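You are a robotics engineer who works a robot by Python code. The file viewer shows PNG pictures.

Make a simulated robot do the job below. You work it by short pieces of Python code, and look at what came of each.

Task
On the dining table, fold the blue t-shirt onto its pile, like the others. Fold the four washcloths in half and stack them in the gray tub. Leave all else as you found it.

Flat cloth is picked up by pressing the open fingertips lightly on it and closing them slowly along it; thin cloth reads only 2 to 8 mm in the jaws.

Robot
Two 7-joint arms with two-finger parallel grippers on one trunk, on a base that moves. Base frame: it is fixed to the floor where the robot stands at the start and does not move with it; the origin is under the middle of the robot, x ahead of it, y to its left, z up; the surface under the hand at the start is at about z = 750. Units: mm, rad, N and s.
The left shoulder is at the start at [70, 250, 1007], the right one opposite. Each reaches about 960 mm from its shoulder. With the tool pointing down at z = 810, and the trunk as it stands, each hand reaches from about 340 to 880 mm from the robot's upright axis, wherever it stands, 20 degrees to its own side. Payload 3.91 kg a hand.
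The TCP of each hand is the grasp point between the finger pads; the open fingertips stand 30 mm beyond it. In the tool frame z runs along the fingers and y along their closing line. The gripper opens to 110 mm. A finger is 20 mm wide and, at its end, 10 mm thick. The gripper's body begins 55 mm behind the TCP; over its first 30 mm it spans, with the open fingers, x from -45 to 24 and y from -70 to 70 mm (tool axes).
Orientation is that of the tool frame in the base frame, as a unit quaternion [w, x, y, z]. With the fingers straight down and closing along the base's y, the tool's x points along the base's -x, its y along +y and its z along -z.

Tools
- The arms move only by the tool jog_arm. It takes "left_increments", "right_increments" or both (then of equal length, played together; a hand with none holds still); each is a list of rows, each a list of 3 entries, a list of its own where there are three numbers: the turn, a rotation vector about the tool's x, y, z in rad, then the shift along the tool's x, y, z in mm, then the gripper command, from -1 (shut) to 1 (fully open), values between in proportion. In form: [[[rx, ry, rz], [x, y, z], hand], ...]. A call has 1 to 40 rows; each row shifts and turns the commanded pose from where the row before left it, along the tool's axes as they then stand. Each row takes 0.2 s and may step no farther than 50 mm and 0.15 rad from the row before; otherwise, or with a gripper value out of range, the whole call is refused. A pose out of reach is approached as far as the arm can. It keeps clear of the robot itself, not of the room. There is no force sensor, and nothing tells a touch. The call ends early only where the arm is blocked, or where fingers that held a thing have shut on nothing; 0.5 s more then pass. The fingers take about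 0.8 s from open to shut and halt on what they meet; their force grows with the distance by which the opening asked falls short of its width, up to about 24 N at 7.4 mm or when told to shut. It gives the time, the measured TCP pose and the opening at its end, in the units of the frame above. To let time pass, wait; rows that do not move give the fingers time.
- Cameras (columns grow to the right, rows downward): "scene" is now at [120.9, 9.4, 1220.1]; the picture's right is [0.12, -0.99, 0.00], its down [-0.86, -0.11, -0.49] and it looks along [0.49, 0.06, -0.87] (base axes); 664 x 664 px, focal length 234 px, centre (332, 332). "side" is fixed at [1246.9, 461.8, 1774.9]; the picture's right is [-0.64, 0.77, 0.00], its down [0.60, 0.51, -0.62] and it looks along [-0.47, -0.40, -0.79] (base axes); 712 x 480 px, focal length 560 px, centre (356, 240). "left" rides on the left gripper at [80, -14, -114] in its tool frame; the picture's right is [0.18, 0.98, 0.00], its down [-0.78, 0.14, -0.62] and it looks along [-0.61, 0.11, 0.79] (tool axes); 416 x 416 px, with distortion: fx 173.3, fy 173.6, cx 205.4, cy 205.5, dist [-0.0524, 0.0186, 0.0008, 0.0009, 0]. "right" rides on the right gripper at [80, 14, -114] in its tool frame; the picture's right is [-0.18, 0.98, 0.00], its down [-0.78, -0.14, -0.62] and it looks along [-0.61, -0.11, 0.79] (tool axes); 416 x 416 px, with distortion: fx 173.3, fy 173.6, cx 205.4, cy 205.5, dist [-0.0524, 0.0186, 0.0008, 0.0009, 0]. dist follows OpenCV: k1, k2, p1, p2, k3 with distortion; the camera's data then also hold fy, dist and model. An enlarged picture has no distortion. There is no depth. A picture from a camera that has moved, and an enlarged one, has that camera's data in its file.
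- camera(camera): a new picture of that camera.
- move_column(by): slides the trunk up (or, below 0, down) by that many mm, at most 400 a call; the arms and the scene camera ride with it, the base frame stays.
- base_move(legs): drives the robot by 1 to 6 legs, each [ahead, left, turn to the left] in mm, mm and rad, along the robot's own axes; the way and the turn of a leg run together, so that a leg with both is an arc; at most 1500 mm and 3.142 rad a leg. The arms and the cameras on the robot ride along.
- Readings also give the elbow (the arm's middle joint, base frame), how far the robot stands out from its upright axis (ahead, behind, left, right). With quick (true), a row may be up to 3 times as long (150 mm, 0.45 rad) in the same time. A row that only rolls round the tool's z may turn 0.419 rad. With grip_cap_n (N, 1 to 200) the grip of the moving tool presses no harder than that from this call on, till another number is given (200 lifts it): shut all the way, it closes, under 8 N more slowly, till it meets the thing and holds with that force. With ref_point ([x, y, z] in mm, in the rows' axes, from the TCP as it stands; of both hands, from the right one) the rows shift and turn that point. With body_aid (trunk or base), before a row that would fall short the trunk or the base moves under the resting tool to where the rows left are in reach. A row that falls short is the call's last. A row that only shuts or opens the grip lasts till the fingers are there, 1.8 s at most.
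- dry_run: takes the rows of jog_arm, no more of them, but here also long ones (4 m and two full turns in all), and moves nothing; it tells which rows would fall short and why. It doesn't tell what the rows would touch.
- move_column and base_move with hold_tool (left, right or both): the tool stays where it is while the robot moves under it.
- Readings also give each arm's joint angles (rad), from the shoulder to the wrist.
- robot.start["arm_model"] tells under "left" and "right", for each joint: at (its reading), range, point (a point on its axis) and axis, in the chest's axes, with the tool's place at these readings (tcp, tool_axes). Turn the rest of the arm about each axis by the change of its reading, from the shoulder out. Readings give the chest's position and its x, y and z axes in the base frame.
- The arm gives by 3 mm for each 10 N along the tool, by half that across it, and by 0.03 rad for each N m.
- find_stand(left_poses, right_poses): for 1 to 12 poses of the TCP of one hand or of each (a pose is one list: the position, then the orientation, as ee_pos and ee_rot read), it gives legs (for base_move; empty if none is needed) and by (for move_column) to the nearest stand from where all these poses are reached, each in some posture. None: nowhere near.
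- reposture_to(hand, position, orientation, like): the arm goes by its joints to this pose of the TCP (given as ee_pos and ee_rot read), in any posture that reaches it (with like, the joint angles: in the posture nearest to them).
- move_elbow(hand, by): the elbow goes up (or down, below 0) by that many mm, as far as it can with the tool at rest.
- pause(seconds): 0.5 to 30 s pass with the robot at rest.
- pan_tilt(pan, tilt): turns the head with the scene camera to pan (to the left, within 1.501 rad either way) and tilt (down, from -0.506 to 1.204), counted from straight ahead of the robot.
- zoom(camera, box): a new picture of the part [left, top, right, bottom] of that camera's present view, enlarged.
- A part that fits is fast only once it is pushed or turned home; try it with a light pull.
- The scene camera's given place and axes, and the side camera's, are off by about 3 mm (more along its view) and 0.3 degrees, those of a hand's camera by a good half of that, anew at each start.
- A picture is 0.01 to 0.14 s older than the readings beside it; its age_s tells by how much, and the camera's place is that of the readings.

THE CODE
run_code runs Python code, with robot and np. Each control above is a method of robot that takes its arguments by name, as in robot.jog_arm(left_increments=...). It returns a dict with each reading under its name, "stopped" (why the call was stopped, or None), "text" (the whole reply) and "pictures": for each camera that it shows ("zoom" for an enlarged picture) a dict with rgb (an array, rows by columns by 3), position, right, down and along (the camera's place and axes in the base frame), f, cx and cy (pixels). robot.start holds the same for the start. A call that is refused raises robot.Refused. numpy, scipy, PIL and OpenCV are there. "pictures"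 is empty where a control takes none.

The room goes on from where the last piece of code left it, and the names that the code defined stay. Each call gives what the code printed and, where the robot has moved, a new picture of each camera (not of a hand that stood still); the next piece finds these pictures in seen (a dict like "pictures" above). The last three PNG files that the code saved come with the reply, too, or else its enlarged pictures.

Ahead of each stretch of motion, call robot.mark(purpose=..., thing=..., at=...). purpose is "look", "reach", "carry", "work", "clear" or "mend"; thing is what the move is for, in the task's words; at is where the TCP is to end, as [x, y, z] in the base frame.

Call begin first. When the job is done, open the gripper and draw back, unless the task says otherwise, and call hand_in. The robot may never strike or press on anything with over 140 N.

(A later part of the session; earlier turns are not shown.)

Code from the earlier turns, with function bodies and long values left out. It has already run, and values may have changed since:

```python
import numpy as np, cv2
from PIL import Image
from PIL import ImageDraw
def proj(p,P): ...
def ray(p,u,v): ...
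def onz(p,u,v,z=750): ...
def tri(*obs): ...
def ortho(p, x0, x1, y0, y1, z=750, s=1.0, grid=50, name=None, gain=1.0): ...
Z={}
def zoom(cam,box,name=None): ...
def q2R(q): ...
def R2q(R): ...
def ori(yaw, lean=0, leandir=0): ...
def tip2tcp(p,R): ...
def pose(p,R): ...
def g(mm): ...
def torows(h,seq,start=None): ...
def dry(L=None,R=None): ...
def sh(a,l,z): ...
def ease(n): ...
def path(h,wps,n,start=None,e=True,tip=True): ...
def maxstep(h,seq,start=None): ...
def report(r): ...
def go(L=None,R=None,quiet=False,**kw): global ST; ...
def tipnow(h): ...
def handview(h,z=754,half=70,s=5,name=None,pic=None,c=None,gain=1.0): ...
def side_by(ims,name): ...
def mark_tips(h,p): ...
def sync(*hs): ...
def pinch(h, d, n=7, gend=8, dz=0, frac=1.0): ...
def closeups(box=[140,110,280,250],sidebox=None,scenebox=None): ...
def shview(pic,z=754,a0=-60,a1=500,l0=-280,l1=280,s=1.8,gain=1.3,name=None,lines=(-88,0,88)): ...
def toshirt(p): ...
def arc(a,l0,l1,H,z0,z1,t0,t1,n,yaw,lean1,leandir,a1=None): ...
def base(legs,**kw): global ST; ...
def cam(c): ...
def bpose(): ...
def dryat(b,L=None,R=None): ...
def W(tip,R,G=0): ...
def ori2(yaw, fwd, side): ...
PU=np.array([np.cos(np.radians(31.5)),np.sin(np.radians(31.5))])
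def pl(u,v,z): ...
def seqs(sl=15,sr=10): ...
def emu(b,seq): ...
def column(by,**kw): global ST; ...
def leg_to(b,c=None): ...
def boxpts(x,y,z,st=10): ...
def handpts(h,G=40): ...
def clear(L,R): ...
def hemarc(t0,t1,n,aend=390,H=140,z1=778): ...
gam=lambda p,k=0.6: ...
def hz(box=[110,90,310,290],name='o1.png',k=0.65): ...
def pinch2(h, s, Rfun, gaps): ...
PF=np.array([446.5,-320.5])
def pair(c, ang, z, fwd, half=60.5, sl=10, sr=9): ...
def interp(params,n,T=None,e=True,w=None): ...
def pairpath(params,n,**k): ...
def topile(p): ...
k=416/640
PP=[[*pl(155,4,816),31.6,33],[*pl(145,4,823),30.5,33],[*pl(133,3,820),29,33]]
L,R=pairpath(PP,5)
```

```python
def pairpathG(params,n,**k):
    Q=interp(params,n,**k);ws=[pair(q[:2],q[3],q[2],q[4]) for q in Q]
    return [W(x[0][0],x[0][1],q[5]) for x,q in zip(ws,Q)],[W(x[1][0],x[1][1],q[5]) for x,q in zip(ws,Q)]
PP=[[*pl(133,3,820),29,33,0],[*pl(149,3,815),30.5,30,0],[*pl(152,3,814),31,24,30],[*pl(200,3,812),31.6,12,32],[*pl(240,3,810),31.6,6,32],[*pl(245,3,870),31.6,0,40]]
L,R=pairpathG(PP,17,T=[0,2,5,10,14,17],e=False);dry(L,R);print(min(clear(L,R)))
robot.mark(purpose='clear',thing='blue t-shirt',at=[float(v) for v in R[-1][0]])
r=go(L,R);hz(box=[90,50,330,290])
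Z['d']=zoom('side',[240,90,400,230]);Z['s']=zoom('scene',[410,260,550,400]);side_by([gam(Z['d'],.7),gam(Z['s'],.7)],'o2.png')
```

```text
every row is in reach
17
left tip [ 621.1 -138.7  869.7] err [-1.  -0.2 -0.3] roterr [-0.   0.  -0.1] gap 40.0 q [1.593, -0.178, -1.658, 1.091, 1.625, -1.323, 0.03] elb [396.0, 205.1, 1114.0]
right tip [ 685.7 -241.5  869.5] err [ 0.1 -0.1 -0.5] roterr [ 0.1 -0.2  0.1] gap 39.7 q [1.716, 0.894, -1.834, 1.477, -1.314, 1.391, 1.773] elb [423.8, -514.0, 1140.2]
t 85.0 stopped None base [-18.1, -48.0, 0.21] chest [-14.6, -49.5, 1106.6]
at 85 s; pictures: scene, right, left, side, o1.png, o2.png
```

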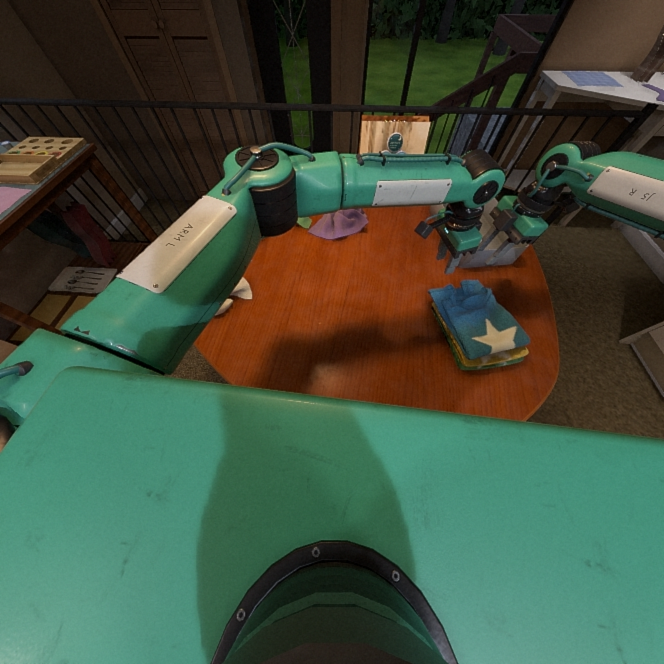

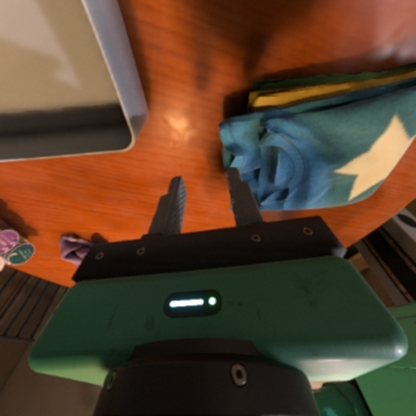

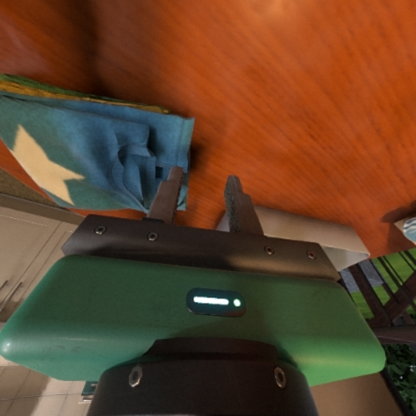

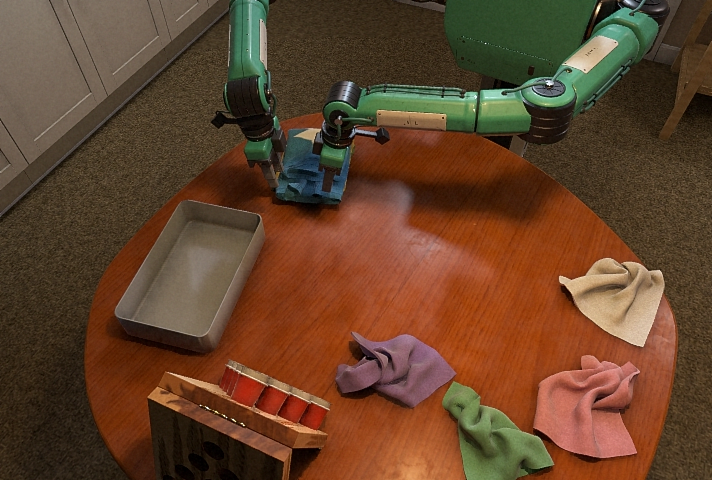

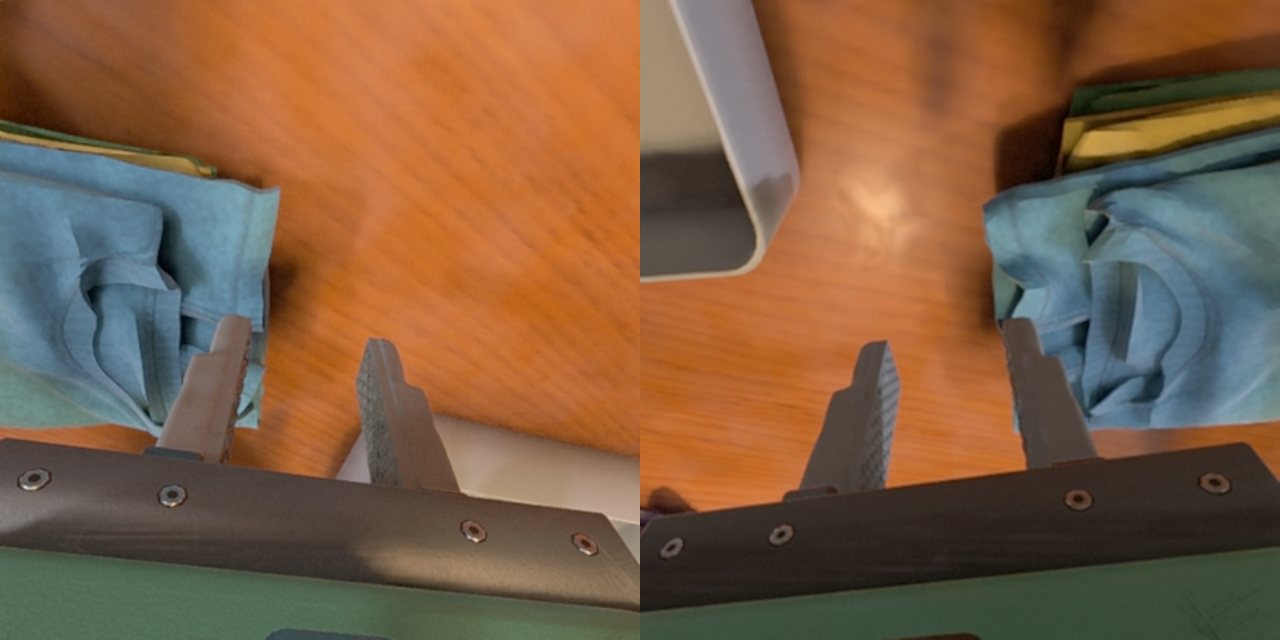

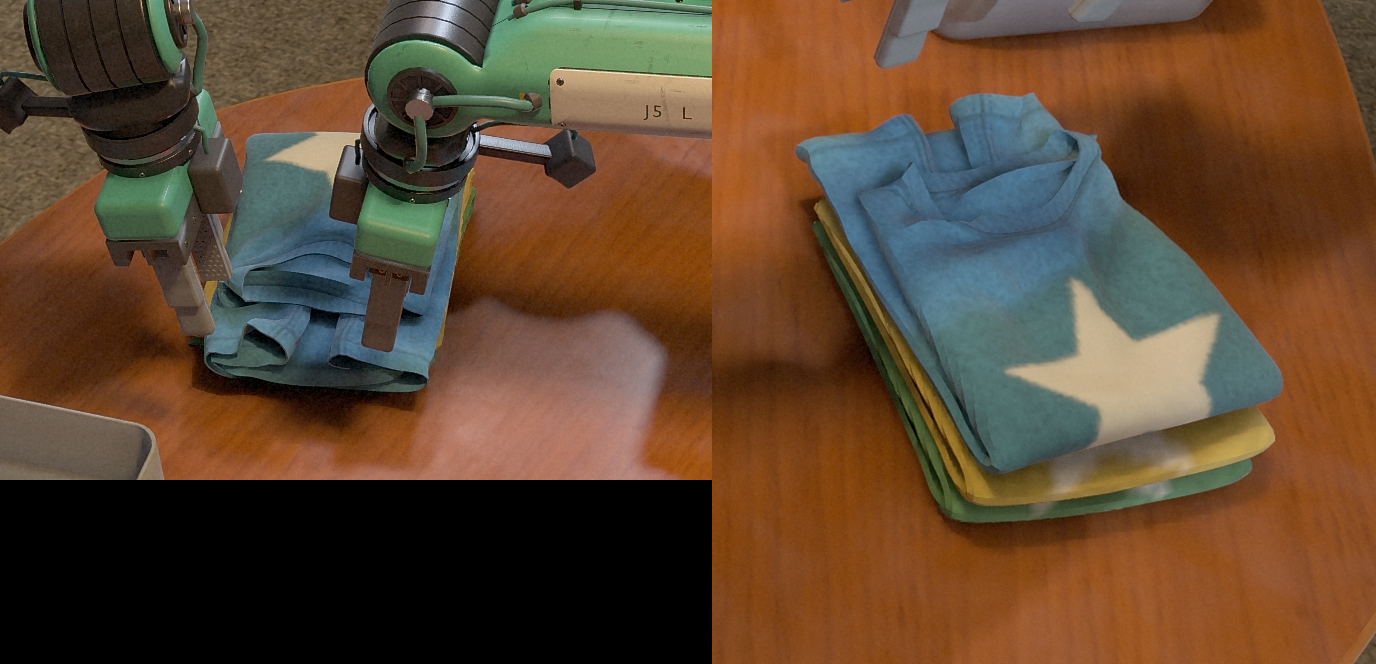

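```python
def frameview(pic,O_,U,z,u0,u1,v0,v1,s=2.2,gain=1.4,step=20,polys=()):
    V=np.array([-U[1],U[0]])
    us=np.arange(u1,u0,-1/s);vs=np.arange(v1,v0,-1/s);Ug,Vg=np.meshgrid(us,vs,indexing='ij')
    P=O_+Ug[...,None]*U+Vg[...,None]*V
    uv=proj(pic,np.concatenate([P,np.full(P.shape[:2]+(1,),z)],-1)).astype(np.float32)
    im=cv2.remap(np.ascontiguousarray(pic['rgb']),uv[...,0]-.5,uv[...,1]-.5,cv2.INTER_CUBIC)
    I=Image.fromarray((255*(im/255.)**(1/gain)).astype(np.uint8));D=ImageDraw.Draw(I,'RGBA')
    for u in range(int(np.ceil(u0/step))*step,int(u1),step):
        D.line([(0,(u1-u)*s),(I.width,(u1-u)*s)],fill=(255,255,255,45));D.text((2,(u1-u)*s),str(u),fill=(255,255,0,255))
    for v in range(int(np.ceil(v0/step))*step,int(v1),step):
        D.line([((v1-v)*s,0),((v1-v)*s,I.height)],fill=(255,255,255,45));D.text(((v1-v)*s+2,2),str(v),fill=(255,255,0,255))
    for pg in polys: D.line([((v1-q[1])*s,(u1-q[0])*s) for q in list(pg)+[pg[0]]],fill=(255,0,0,200))
    return I
YP=[[(0,83),(190,89),(211,47),(210,-52),(184,-92),(-4,-89)]]
def pileviews(z=808,name='o1.png'):
    side_by([frameview(p,PF,PU,z,-40,280,-120,120,s=2,polys=YP) for p in (Z['s'],Z['d'])],name)
pileviews()
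zl=zoom('left',[0,50,220,270]);zr=zoom('right',[196,40,416,260])
side_by([frameview(p,PF,PU,808,-40,280,-120,120,s=2,polys=YP) for p in (zl,zr)],'o2.png')
side_by([gam(zl).resize((700,700),Image.BICUBIC),gam(zr).resize((700,700),Image.BICUBIC)],'o3.png')
```

```text
at 85 s; pictures: o1.png, o2.png, o3.png
```

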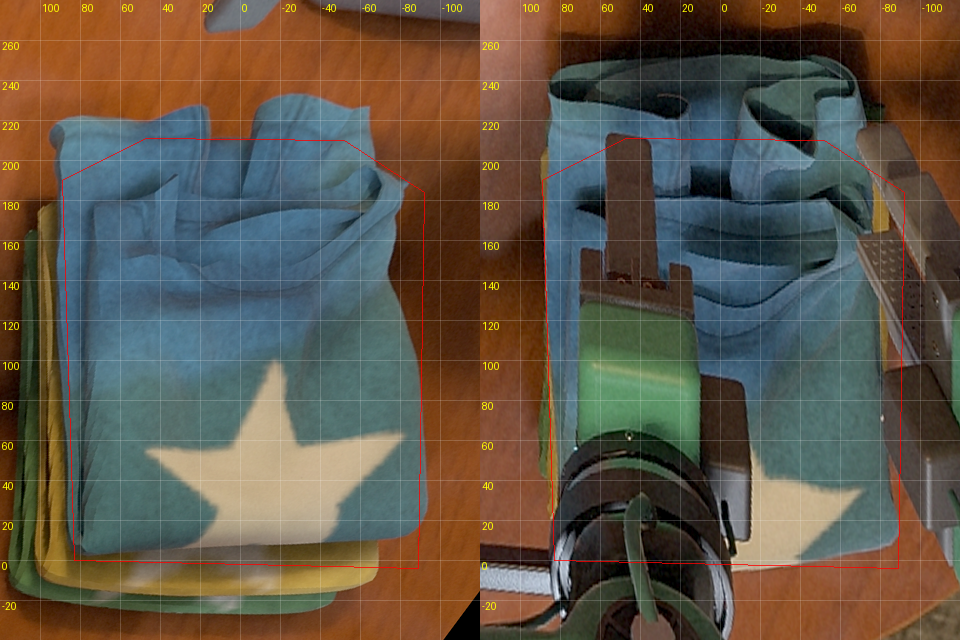

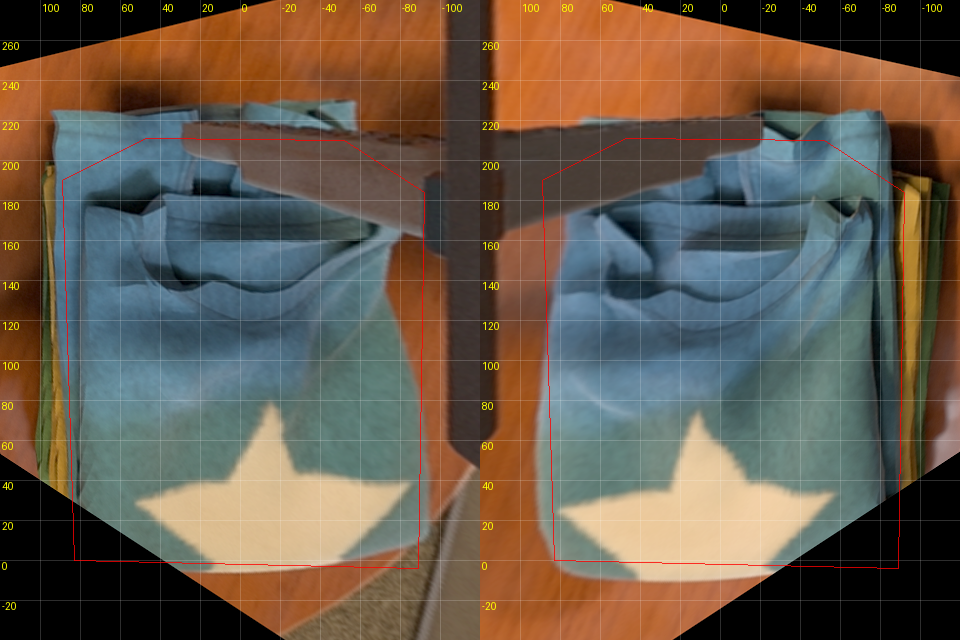

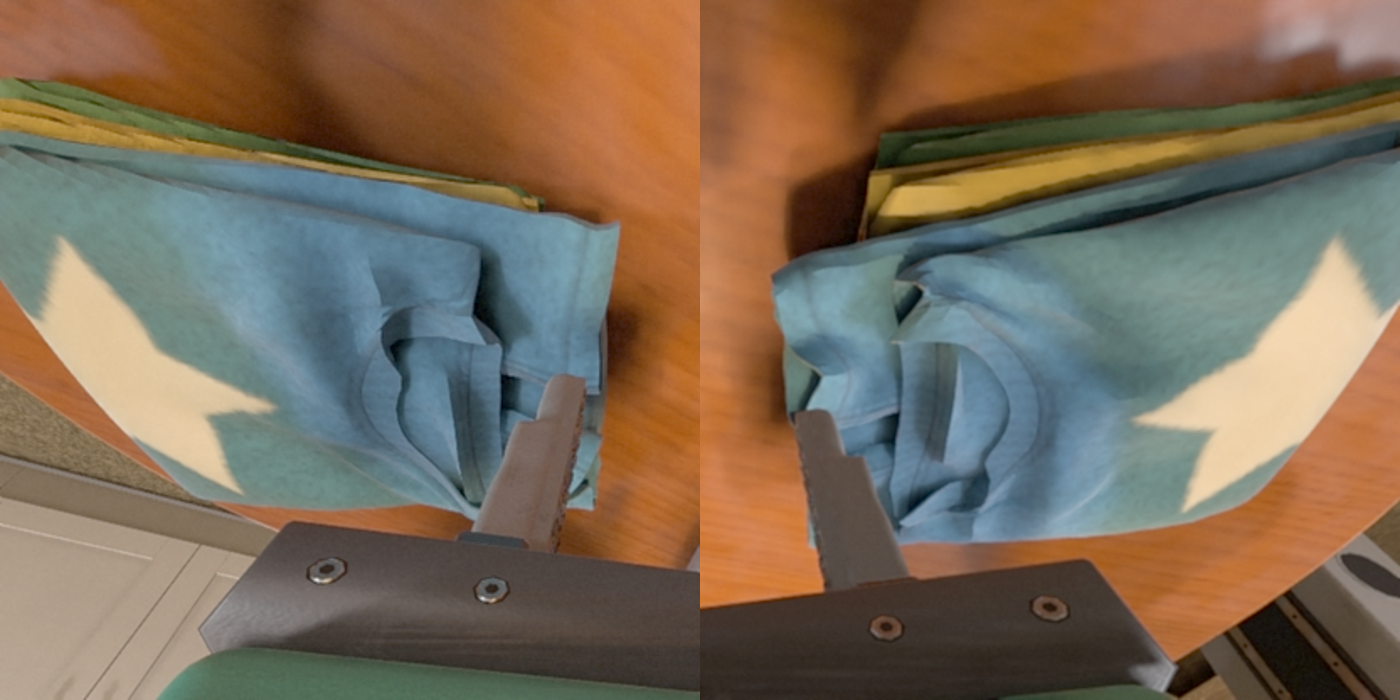

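```python
k7=416/700
for n,obs in [('shL',[(Z['s'],150,192),(zl,478*k7,245*k7)]),('neckL',[(Z['s'],200,163),(zl,500*k7,345*k7),(zr,192*k7,527*k7)]),('neckR',[(Z['s'],353,133),(zr,191*k7,343*k7)]),('shR',[(Z['s'],386,138),(zr,197*k7,277*k7)]),
 ('hemL',[(Z['s'],86,148),(zl,619*k7,224*k7)]),('hemR',[(Z['s'],320,95),(zr,72*k7,272*k7)]),('startip',[(Z['s'],362,279),(zl,277*k7,409*k7),(zr,436*k7,423*k7)]),('starL',[(Z['s'],292,369),(zl,62*k7,235*k7),(zr,485*k7,513*k7)]),('starR',[(Z['s'],508,313),(zl,243*k7,495*k7),(zr,637*k7,235*k7)]),
 ('frontcollar',[(Z['s'],292,237),(zl,361*k7,388*k7),(zr,337*k7,405*k7)])]:
    X,e=tri(*obs);print(n,topile(X),e)
gam(zoom('scene',[425,270,505,330]),.6).save('o1.png');gam(zoom('side',[268,155,358,215]),.6).save('o2.png')
```

```text
shL [176.4  76.2 811.8] [3.2 3.2]
neckL [183.3  45.1 821.6] [1.8 3.3 2.4]
neckR [185.6 -53.9 821.1] [0.2 0.2]
shR [182.5 -75.5 815.8] [0.8 0.8]
hemL [223.7  88.5 798.6] [2.1 2.1]
hemR [228.3 -74.6 797.5] [4.8 4.8]
startip [ 90.   -2.2 825.3] [1.4 2.4 3.1]
starL [ 46.5  61.1 825.7] [3.  2.5 3.8]
starR [ 54.5 -66.  825.2] [2.3 2.1 3.1]
frontcollar [123.8   2.2 807.8] [10.   3.5  8.7]
at 85 s; pictures: o1.png, o2.png
```

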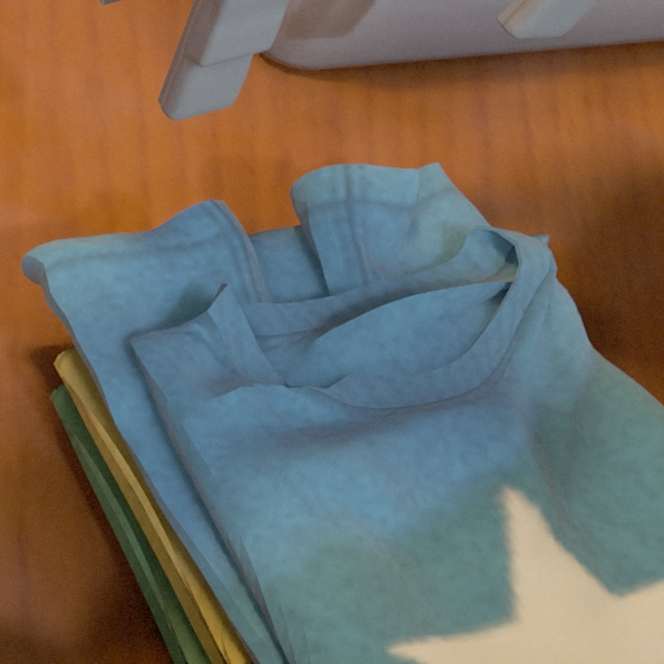

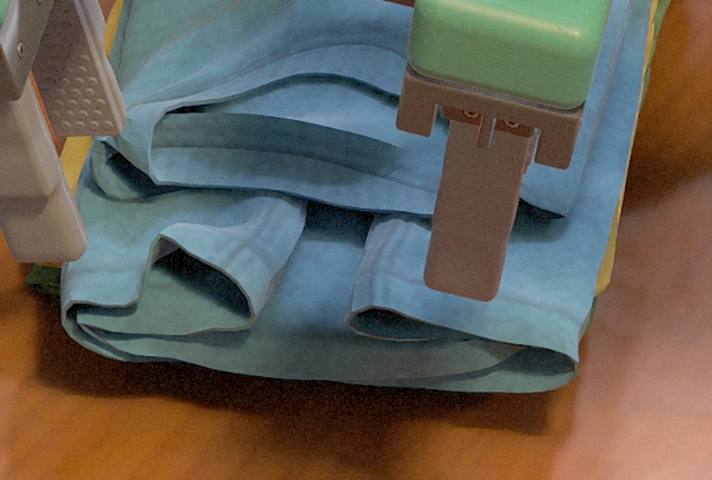

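```python
def pairpathG(params,n,half=60.5,sl=10,sr=9,**k):
    Q=interp(params,n,**k);ws=[pair(q[:2],q[3],q[2],q[4],half=(q[6] if len(q)>6 else half),sl=sl,sr=sr) for q in Q]
    return [W(x[0][0],x[0][1],q[5]) for x,q in zip(ws,Q)],[W(x[1][0],x[1][1],q[5]) for x,q in zip(ws,Q)]
PP=[[*pl(245,3,870),31.6,0,40,60.5],[*pl(195,0,842),31.6,26,38,62],[*pl(180,-1,813),32.5,34,38,63],[*pl(160,-1,812),32.5,34,38,63]]
L,R=pairpathG(PP,13,T=[0,6,10,13]);dry(L,R);print(min(clear(L,R)),maxstep('left',L))
robot.mark(purpose='mend',thing='blue t-shirt',at=[float(v) for v in R[-1][0]])
r=go(L,R);hz(box=[120,90,300,270])
Z['s']=zoom('scene',[425,265,515,345]);gam(Z['s'],.6).save('o2.png')
```

```text
every row is in reach
21 (np.float64(12.65243040050563), np.float64(0.08429140897422045))
left tip [ 549.5 -184.8  811.7] err [-0.1 -0.3 -0.2] roterr [ 0.3 -0.1 -0.2] gap 40.0 q [1.34, -0.227, -1.506, 0.885, 1.93, -1.445, -0.22] elb [386.0, 183.9, 1020.1]
right tip [ 617.7 -291.7  812. ] err [ 0.3 -0.8  0.1] roterr [ 0.2 -0.3  0.2] gap 39.7 q [1.62, 0.754, -1.957, 1.293, -1.216, 1.803, 1.665] elb [455.2, -467.1, 1114.1]
t 88.0 stopped None base [-18.0, -48.0, 0.21] chest [-14.3, -49.6, 1105.8]
at 88 s; pictures: scene, right, left, side, o1.png, o2.png
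```

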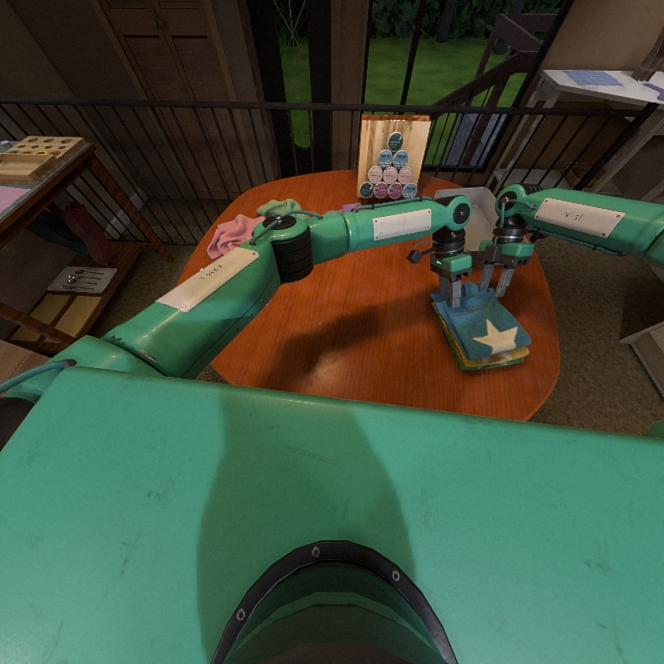

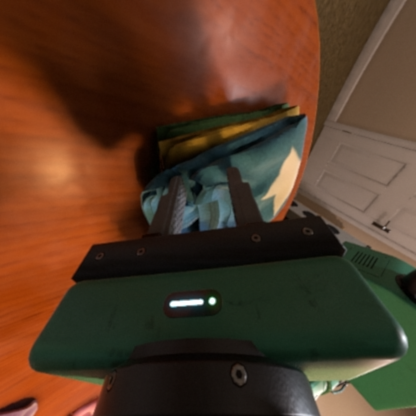

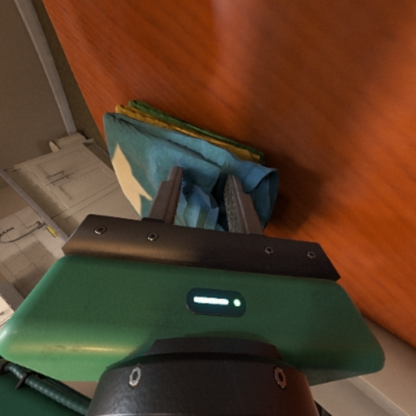

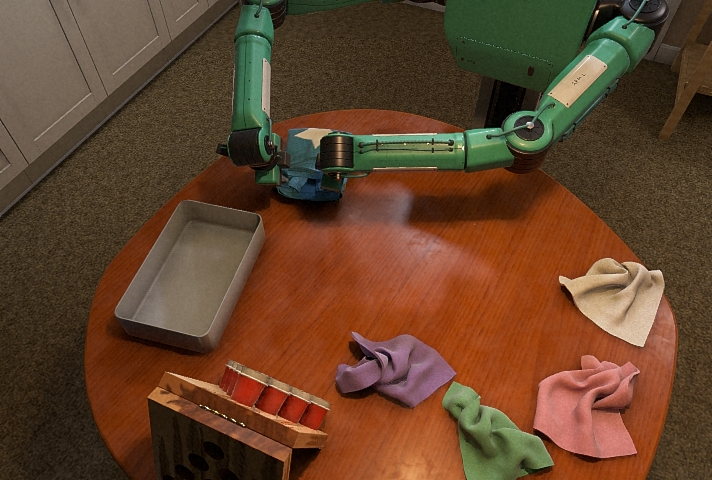

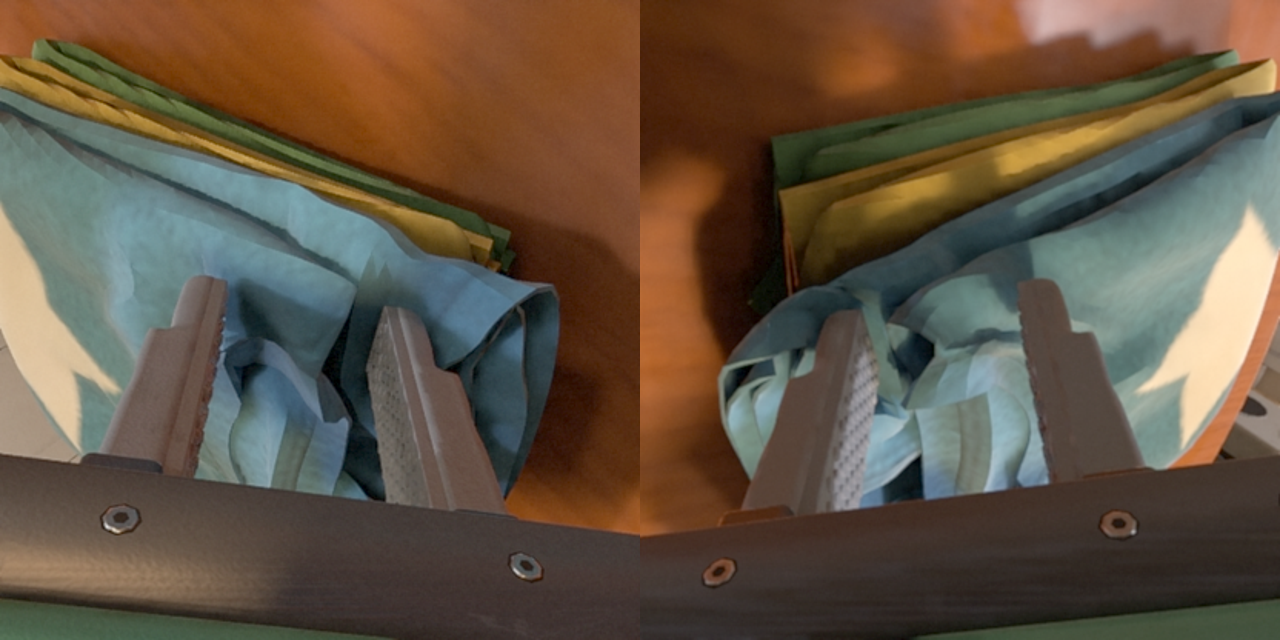

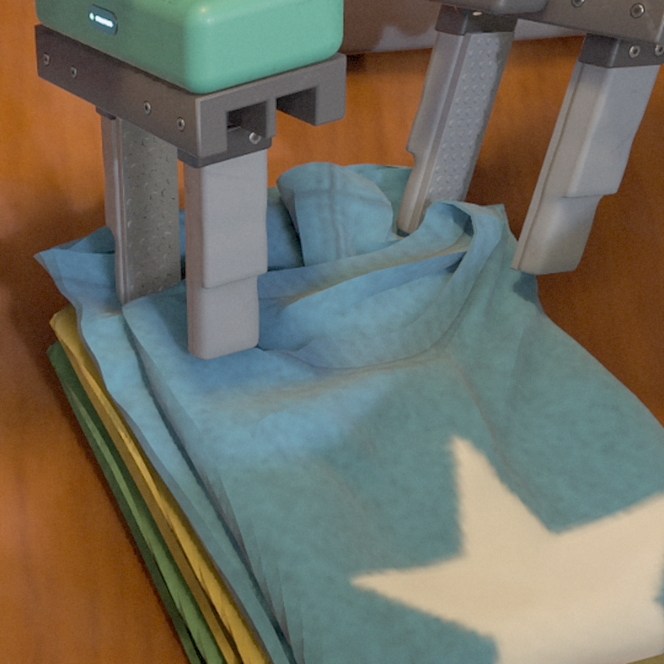

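```python
def lowfix(u,z,lean,G):  # centre of the tips when the front finger's pad edge is at (u,z)
    a=np.radians(lean); return u-G/2*np.cos(a), z+G/2*np.sin(a)
PP=[[*pl(160,-1,812),32.5,34,38,63]]
for (u,z,ln,G) in [(176,804,24,38),(176,804,15,38),(176,804,15,30),(176,804,15,22),(176,804,15,14),(176,804,15,7)]:
    uc,zc=lowfix(u,z,ln,G);PP.append([*pl(uc,-1,zc),32.5,ln,G,63])
L,R=pairpathG(PP,8,T=[0,2,4,5,6,7,8],e=False)
L.append((L[-1][0],L[-1][1],0));R.append((R[-1][0],R[-1][1],0))
r=go(L,R)
PP=[PP[-1][:5]+[0,63],[*pl(182,-1,822),32.5,22,0,64]]
L,R=pairpathG(PP,4);r=go(L,R)
hz(box=[120,90,300,270])
Z['s']=zoom('scene',[425,265,515,345]);gam(Z['s'],.6).save('o2.png')
```

```text
left tip [ 559.2 -179.4  804.7] err [-1.2 -1.5 -0.1] roterr [ 0.2 -0.1 -0.1] gap 5.6 q [1.438, -0.194, -1.634, 1.093, 1.724, -1.293, 0.002] elb [392.2, 198.0, 1052.9]
right tip [ 627.9 -284.4  804.6] err [-0.2 -0.3 -0.3] roterr [ 0.3 -0.1  0. ] gap 7.8 q [1.649, 0.904, -1.922, 1.491, -1.293, 1.51, 1.726] elb [423.0, -518.0, 1119.8]
t 95.2 stopped None base [-18.0, -48.0, 0.21] chest [-14.8, -49.9, 1105.6]
left tip [ 566.7 -173.1  820.7] err [-1.  -0.8 -1.3] roterr [ 0.1  0.2 -0.1] gap 5.3 q [1.415, -0.194, -1.562, 1.002, 1.817, -1.37, -0.106] elb [390.9, 197.9, 1046.0]
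right tip [ 636.1 -280.7  821.3] err [-0.5 -0.4 -0.7] roterr [0.  0.  0.3] gap 7.1 q [1.66, 0.819, -1.929, 1.374, -1.243, 1.651, 1.691] elb [442.0, -488.9, 1125.0]
t 96.5 stopped None base [-18.0, -48.0, 0.21] chest [-14.1, -49.8, 1105.6]
at 96 s; pictures: scene, right, left, side, o1.png, o2.png
```

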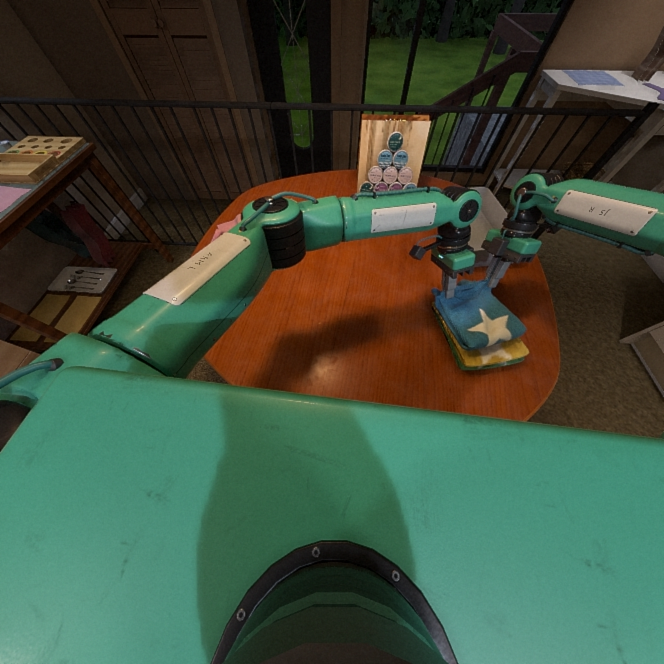

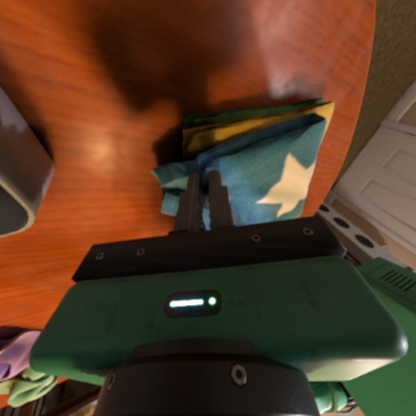

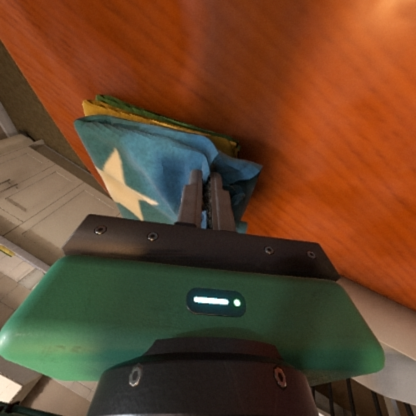

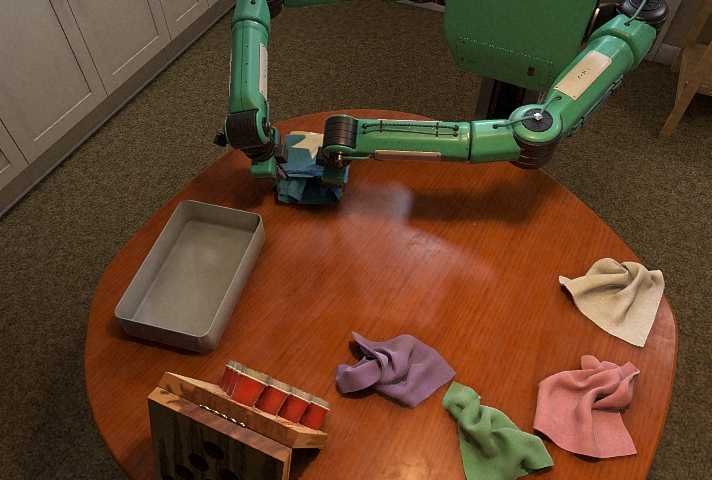

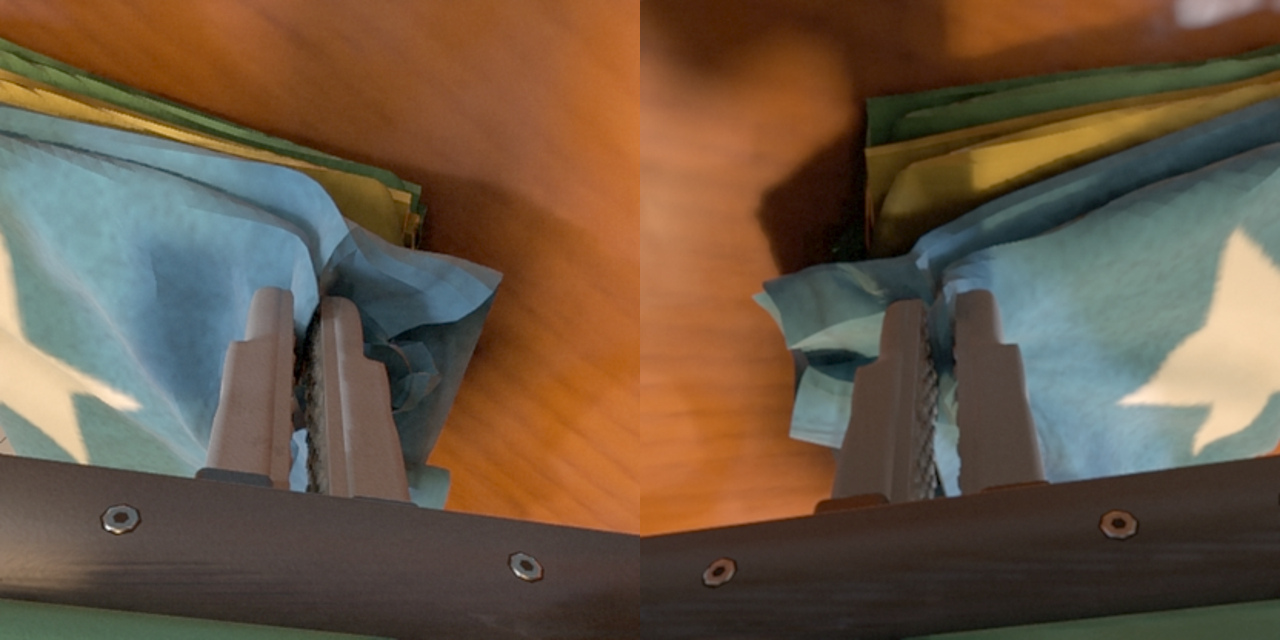

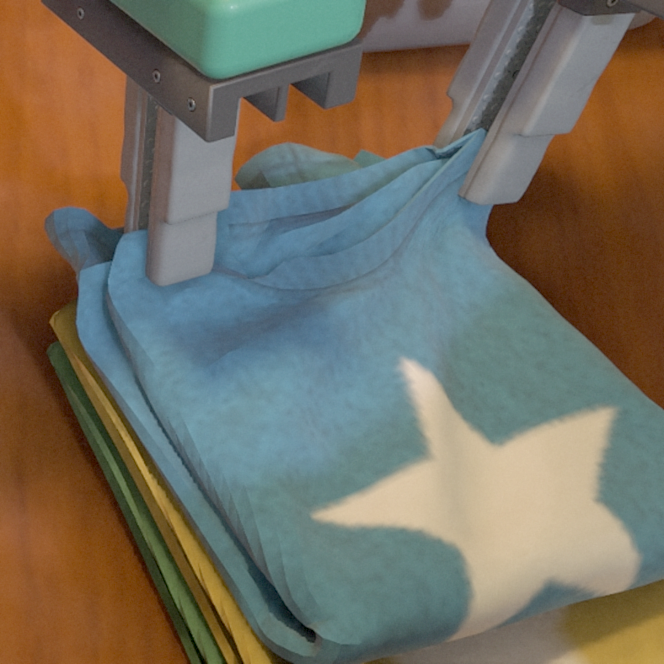

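```python
Z['d']=zoom('side',[240,90,400,230]);Z['s']=zoom('scene',[410,260,550,400])
zl=zoom('left',[60,60,280,280]);zr=zoom('right',[136,60,356,280])
side_by([frameview(p,PF,PU,808,-40,280,-120,120,s=1.7,polys=YP) for p in (Z['s'],zl,zr)],'o1.png')
side_by([gam(Z['d'],.7),gam(Z['s'],.7)],'o2.png')
side_by([gam(zl).resize((700,700),Image.BICUBIC),gam(zr).resize((700,700),Image.BICUBIC)],'o3.png')
```

```text
at 96 s; pictures: o1.png, o2.png, o3.png
```

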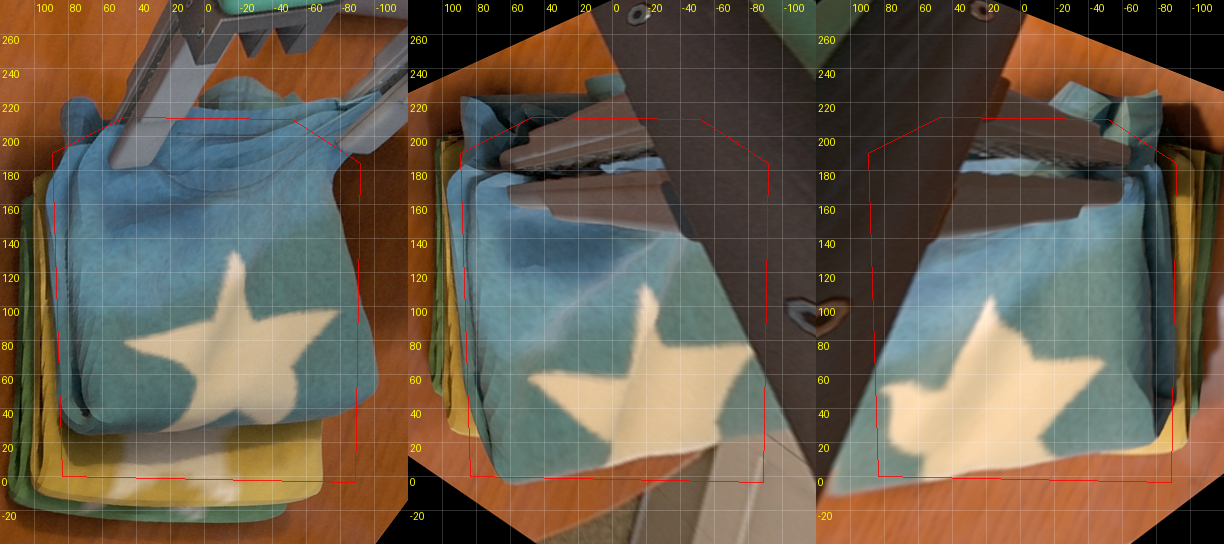

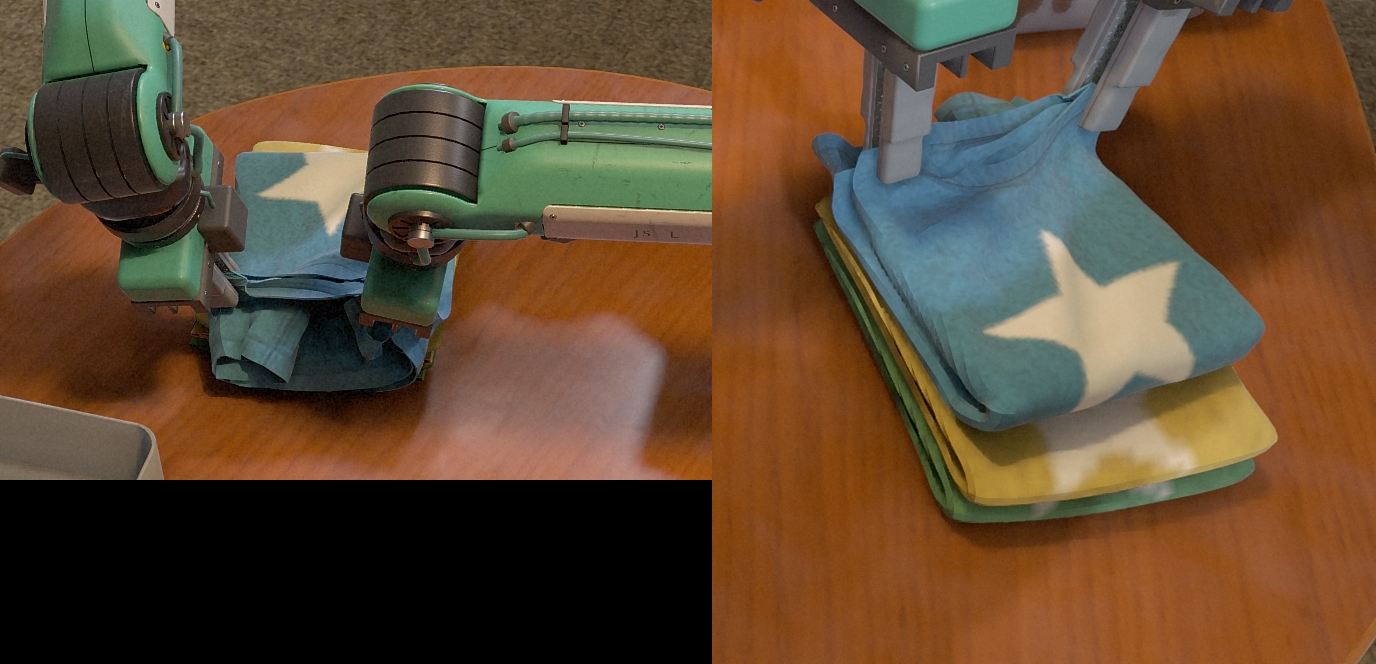

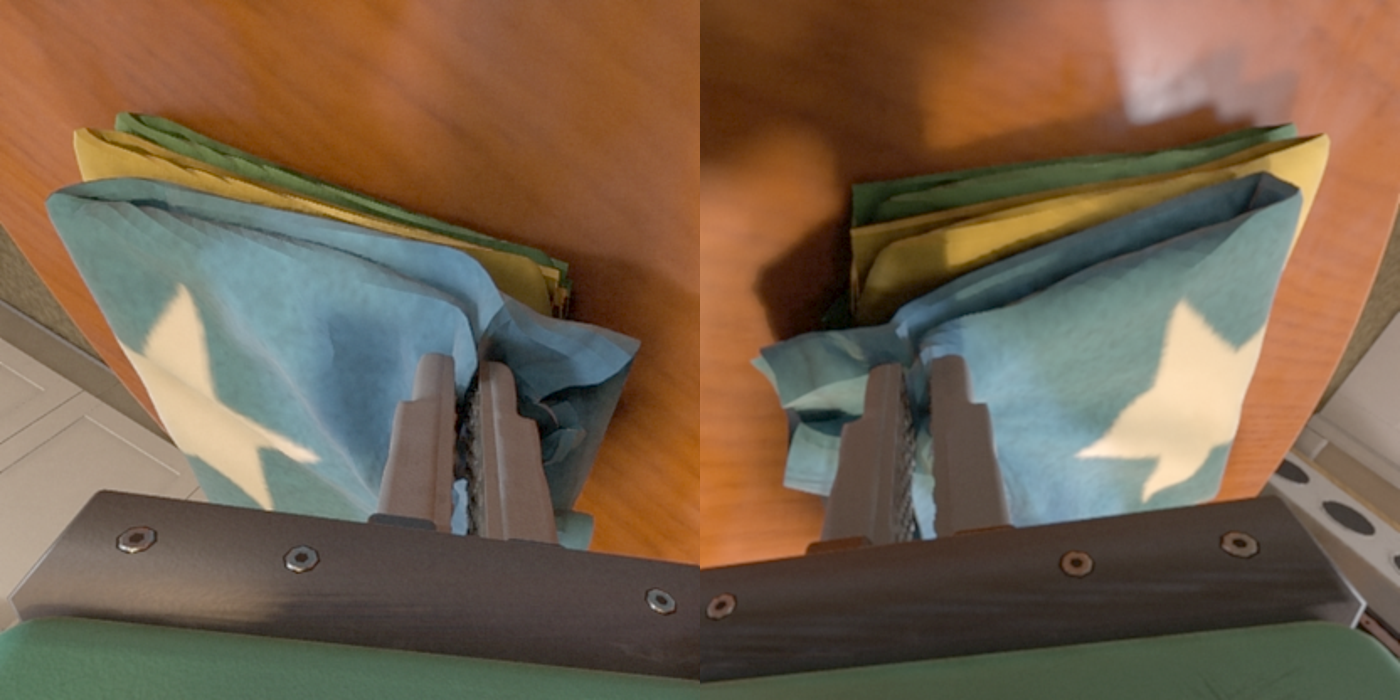

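```python
PP=[[*pl(182,-1,822),32.5,22,0,64],[*pl(160,0,875),32,18,0,64],[*pl(100,1,935),31.6,12,0,64],[*pl(30,2,962),31.6,10,0,64],[*pl(-30,2,962),31.6,10,0,64]]
L,R=pairpathG(PP,17);dry(L,R);print(min(clear(L,R)),maxstep('left',L))
robot.mark(purpose='mend',thing='blue t-shirt',at=[float(v) for v in pl(140,-62,840)])
r=go(L,R);hz(box=[90,70,330,310])
Z['d']=zoom('side',[220,40,420,220]);Z['s']=zoom('scene',[420,260,600,440]);side_by([gam(Z['d'],.7),gam(Z['s'],.7)],'o2.png')
```

```text
every row is in reach
27 (np.float64(21.143637086568116), np.float64(0.026866210717041723))
left tip [ 384.8 -280.   961.2] err [-1.5  0.2 -0.8] roterr [-0.3  0.1 -0.5] gap 5.3 q [1.714, -0.326, -1.501, 1.487, 1.754, -1.358, 0.559] elb [387.0, 146.1, 1161.0]
right tip [ 454.1 -389.9  960.2] err [ 0.7 -0.9 -1.8] roterr [ 0.1 -0.   0.3] gap 7.1 q [1.951, 1.482, -1.77, 2.093, -1.25, 1.829, 1.873] elb [238.9, -654.2, 1123.1]
t 100.4 stopped None base [-18.0, -48.0, 0.21] chest [-15.6, -50.8, 1106.0]
at 101 s; pictures: scene, right, left, side, o1.png, o2.png
```

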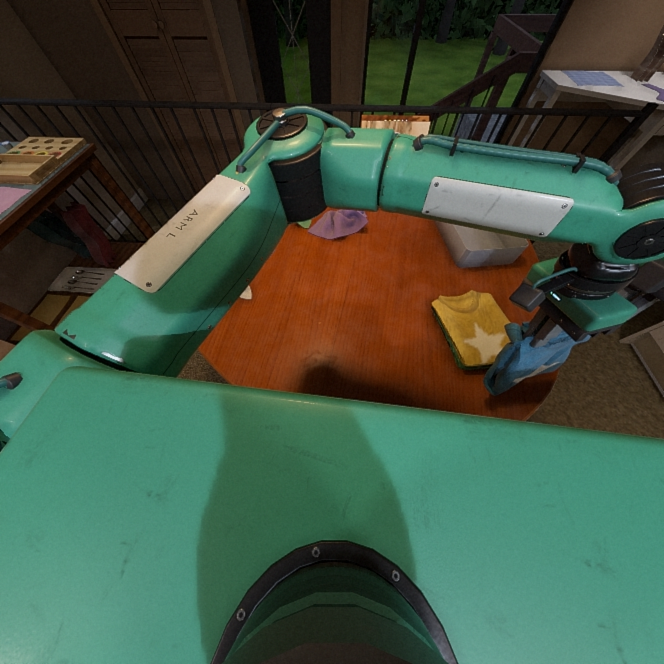

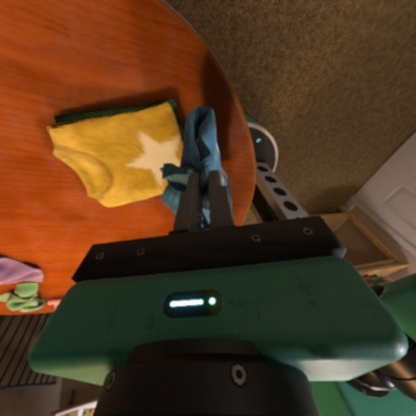

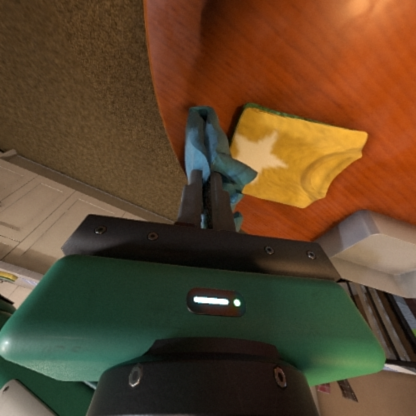

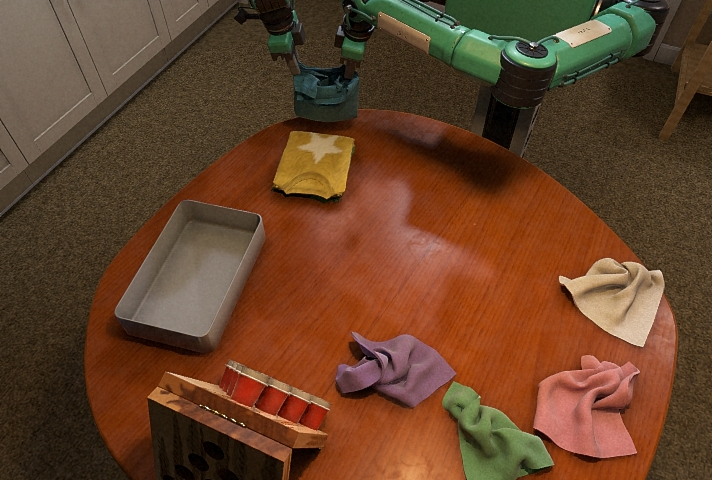

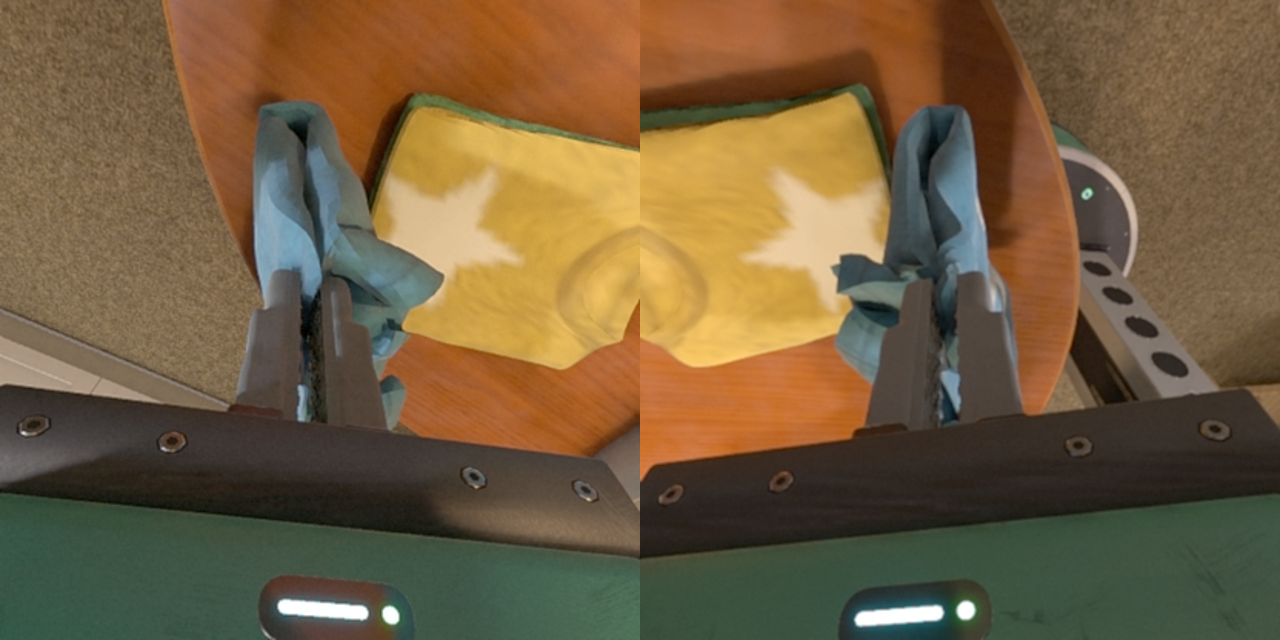

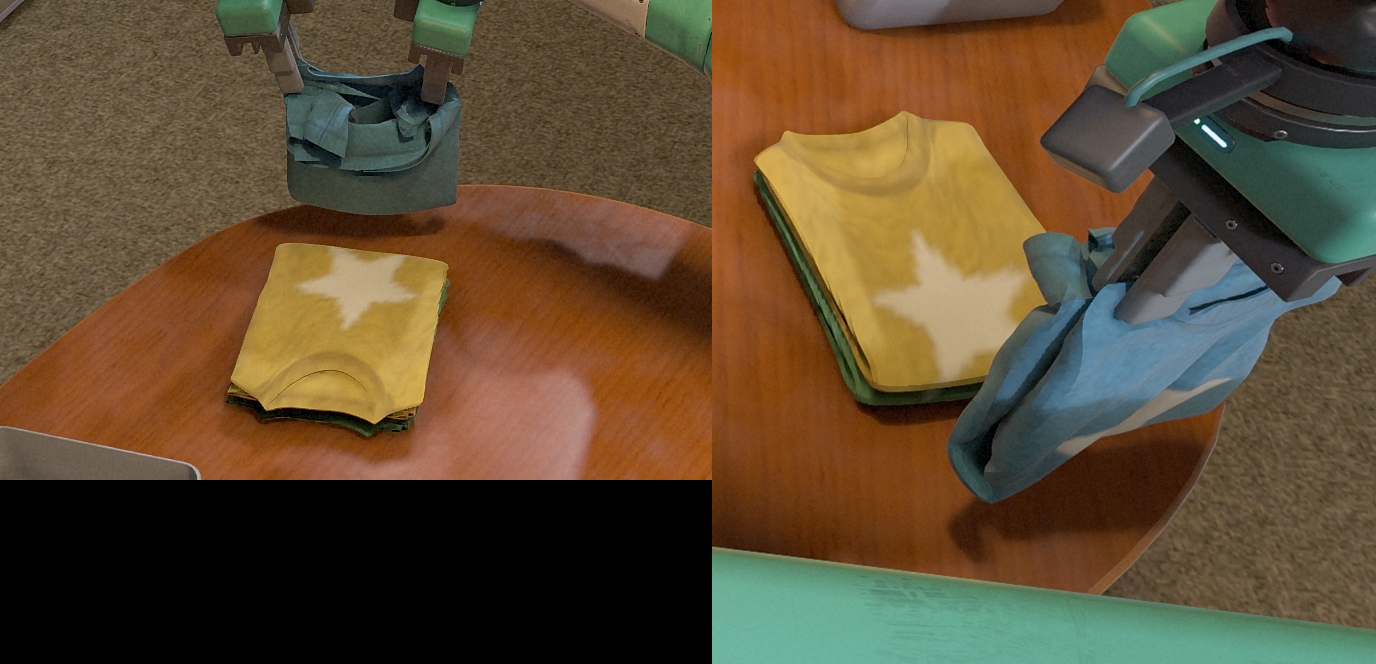

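```python
X,e=tri((Z['d'],457,204),(Z['s'],240,458),(Z['l'],318*k,105*k));print(topile(X),e)
X,e=tri((Z['s'],279,503),(Z['l'],262*k,106*k));print(topile(X),e)
X,e=tri((Z['d'],291,197),(Z['r'],(925-640)*k,107*k));print(topile(X),e)
gam(zoom('side',[280,50,370,130]),.55).save('o1.png')
```

```text
[-59.1  82.3 815.6] [0.2 1.3 1.2]
[-89.2  78.4 822.8] [0.5 0.5]
[-48.3 -81.7 813.6] [1.1 1.1]
at 101 s; pictures: o1.png
```

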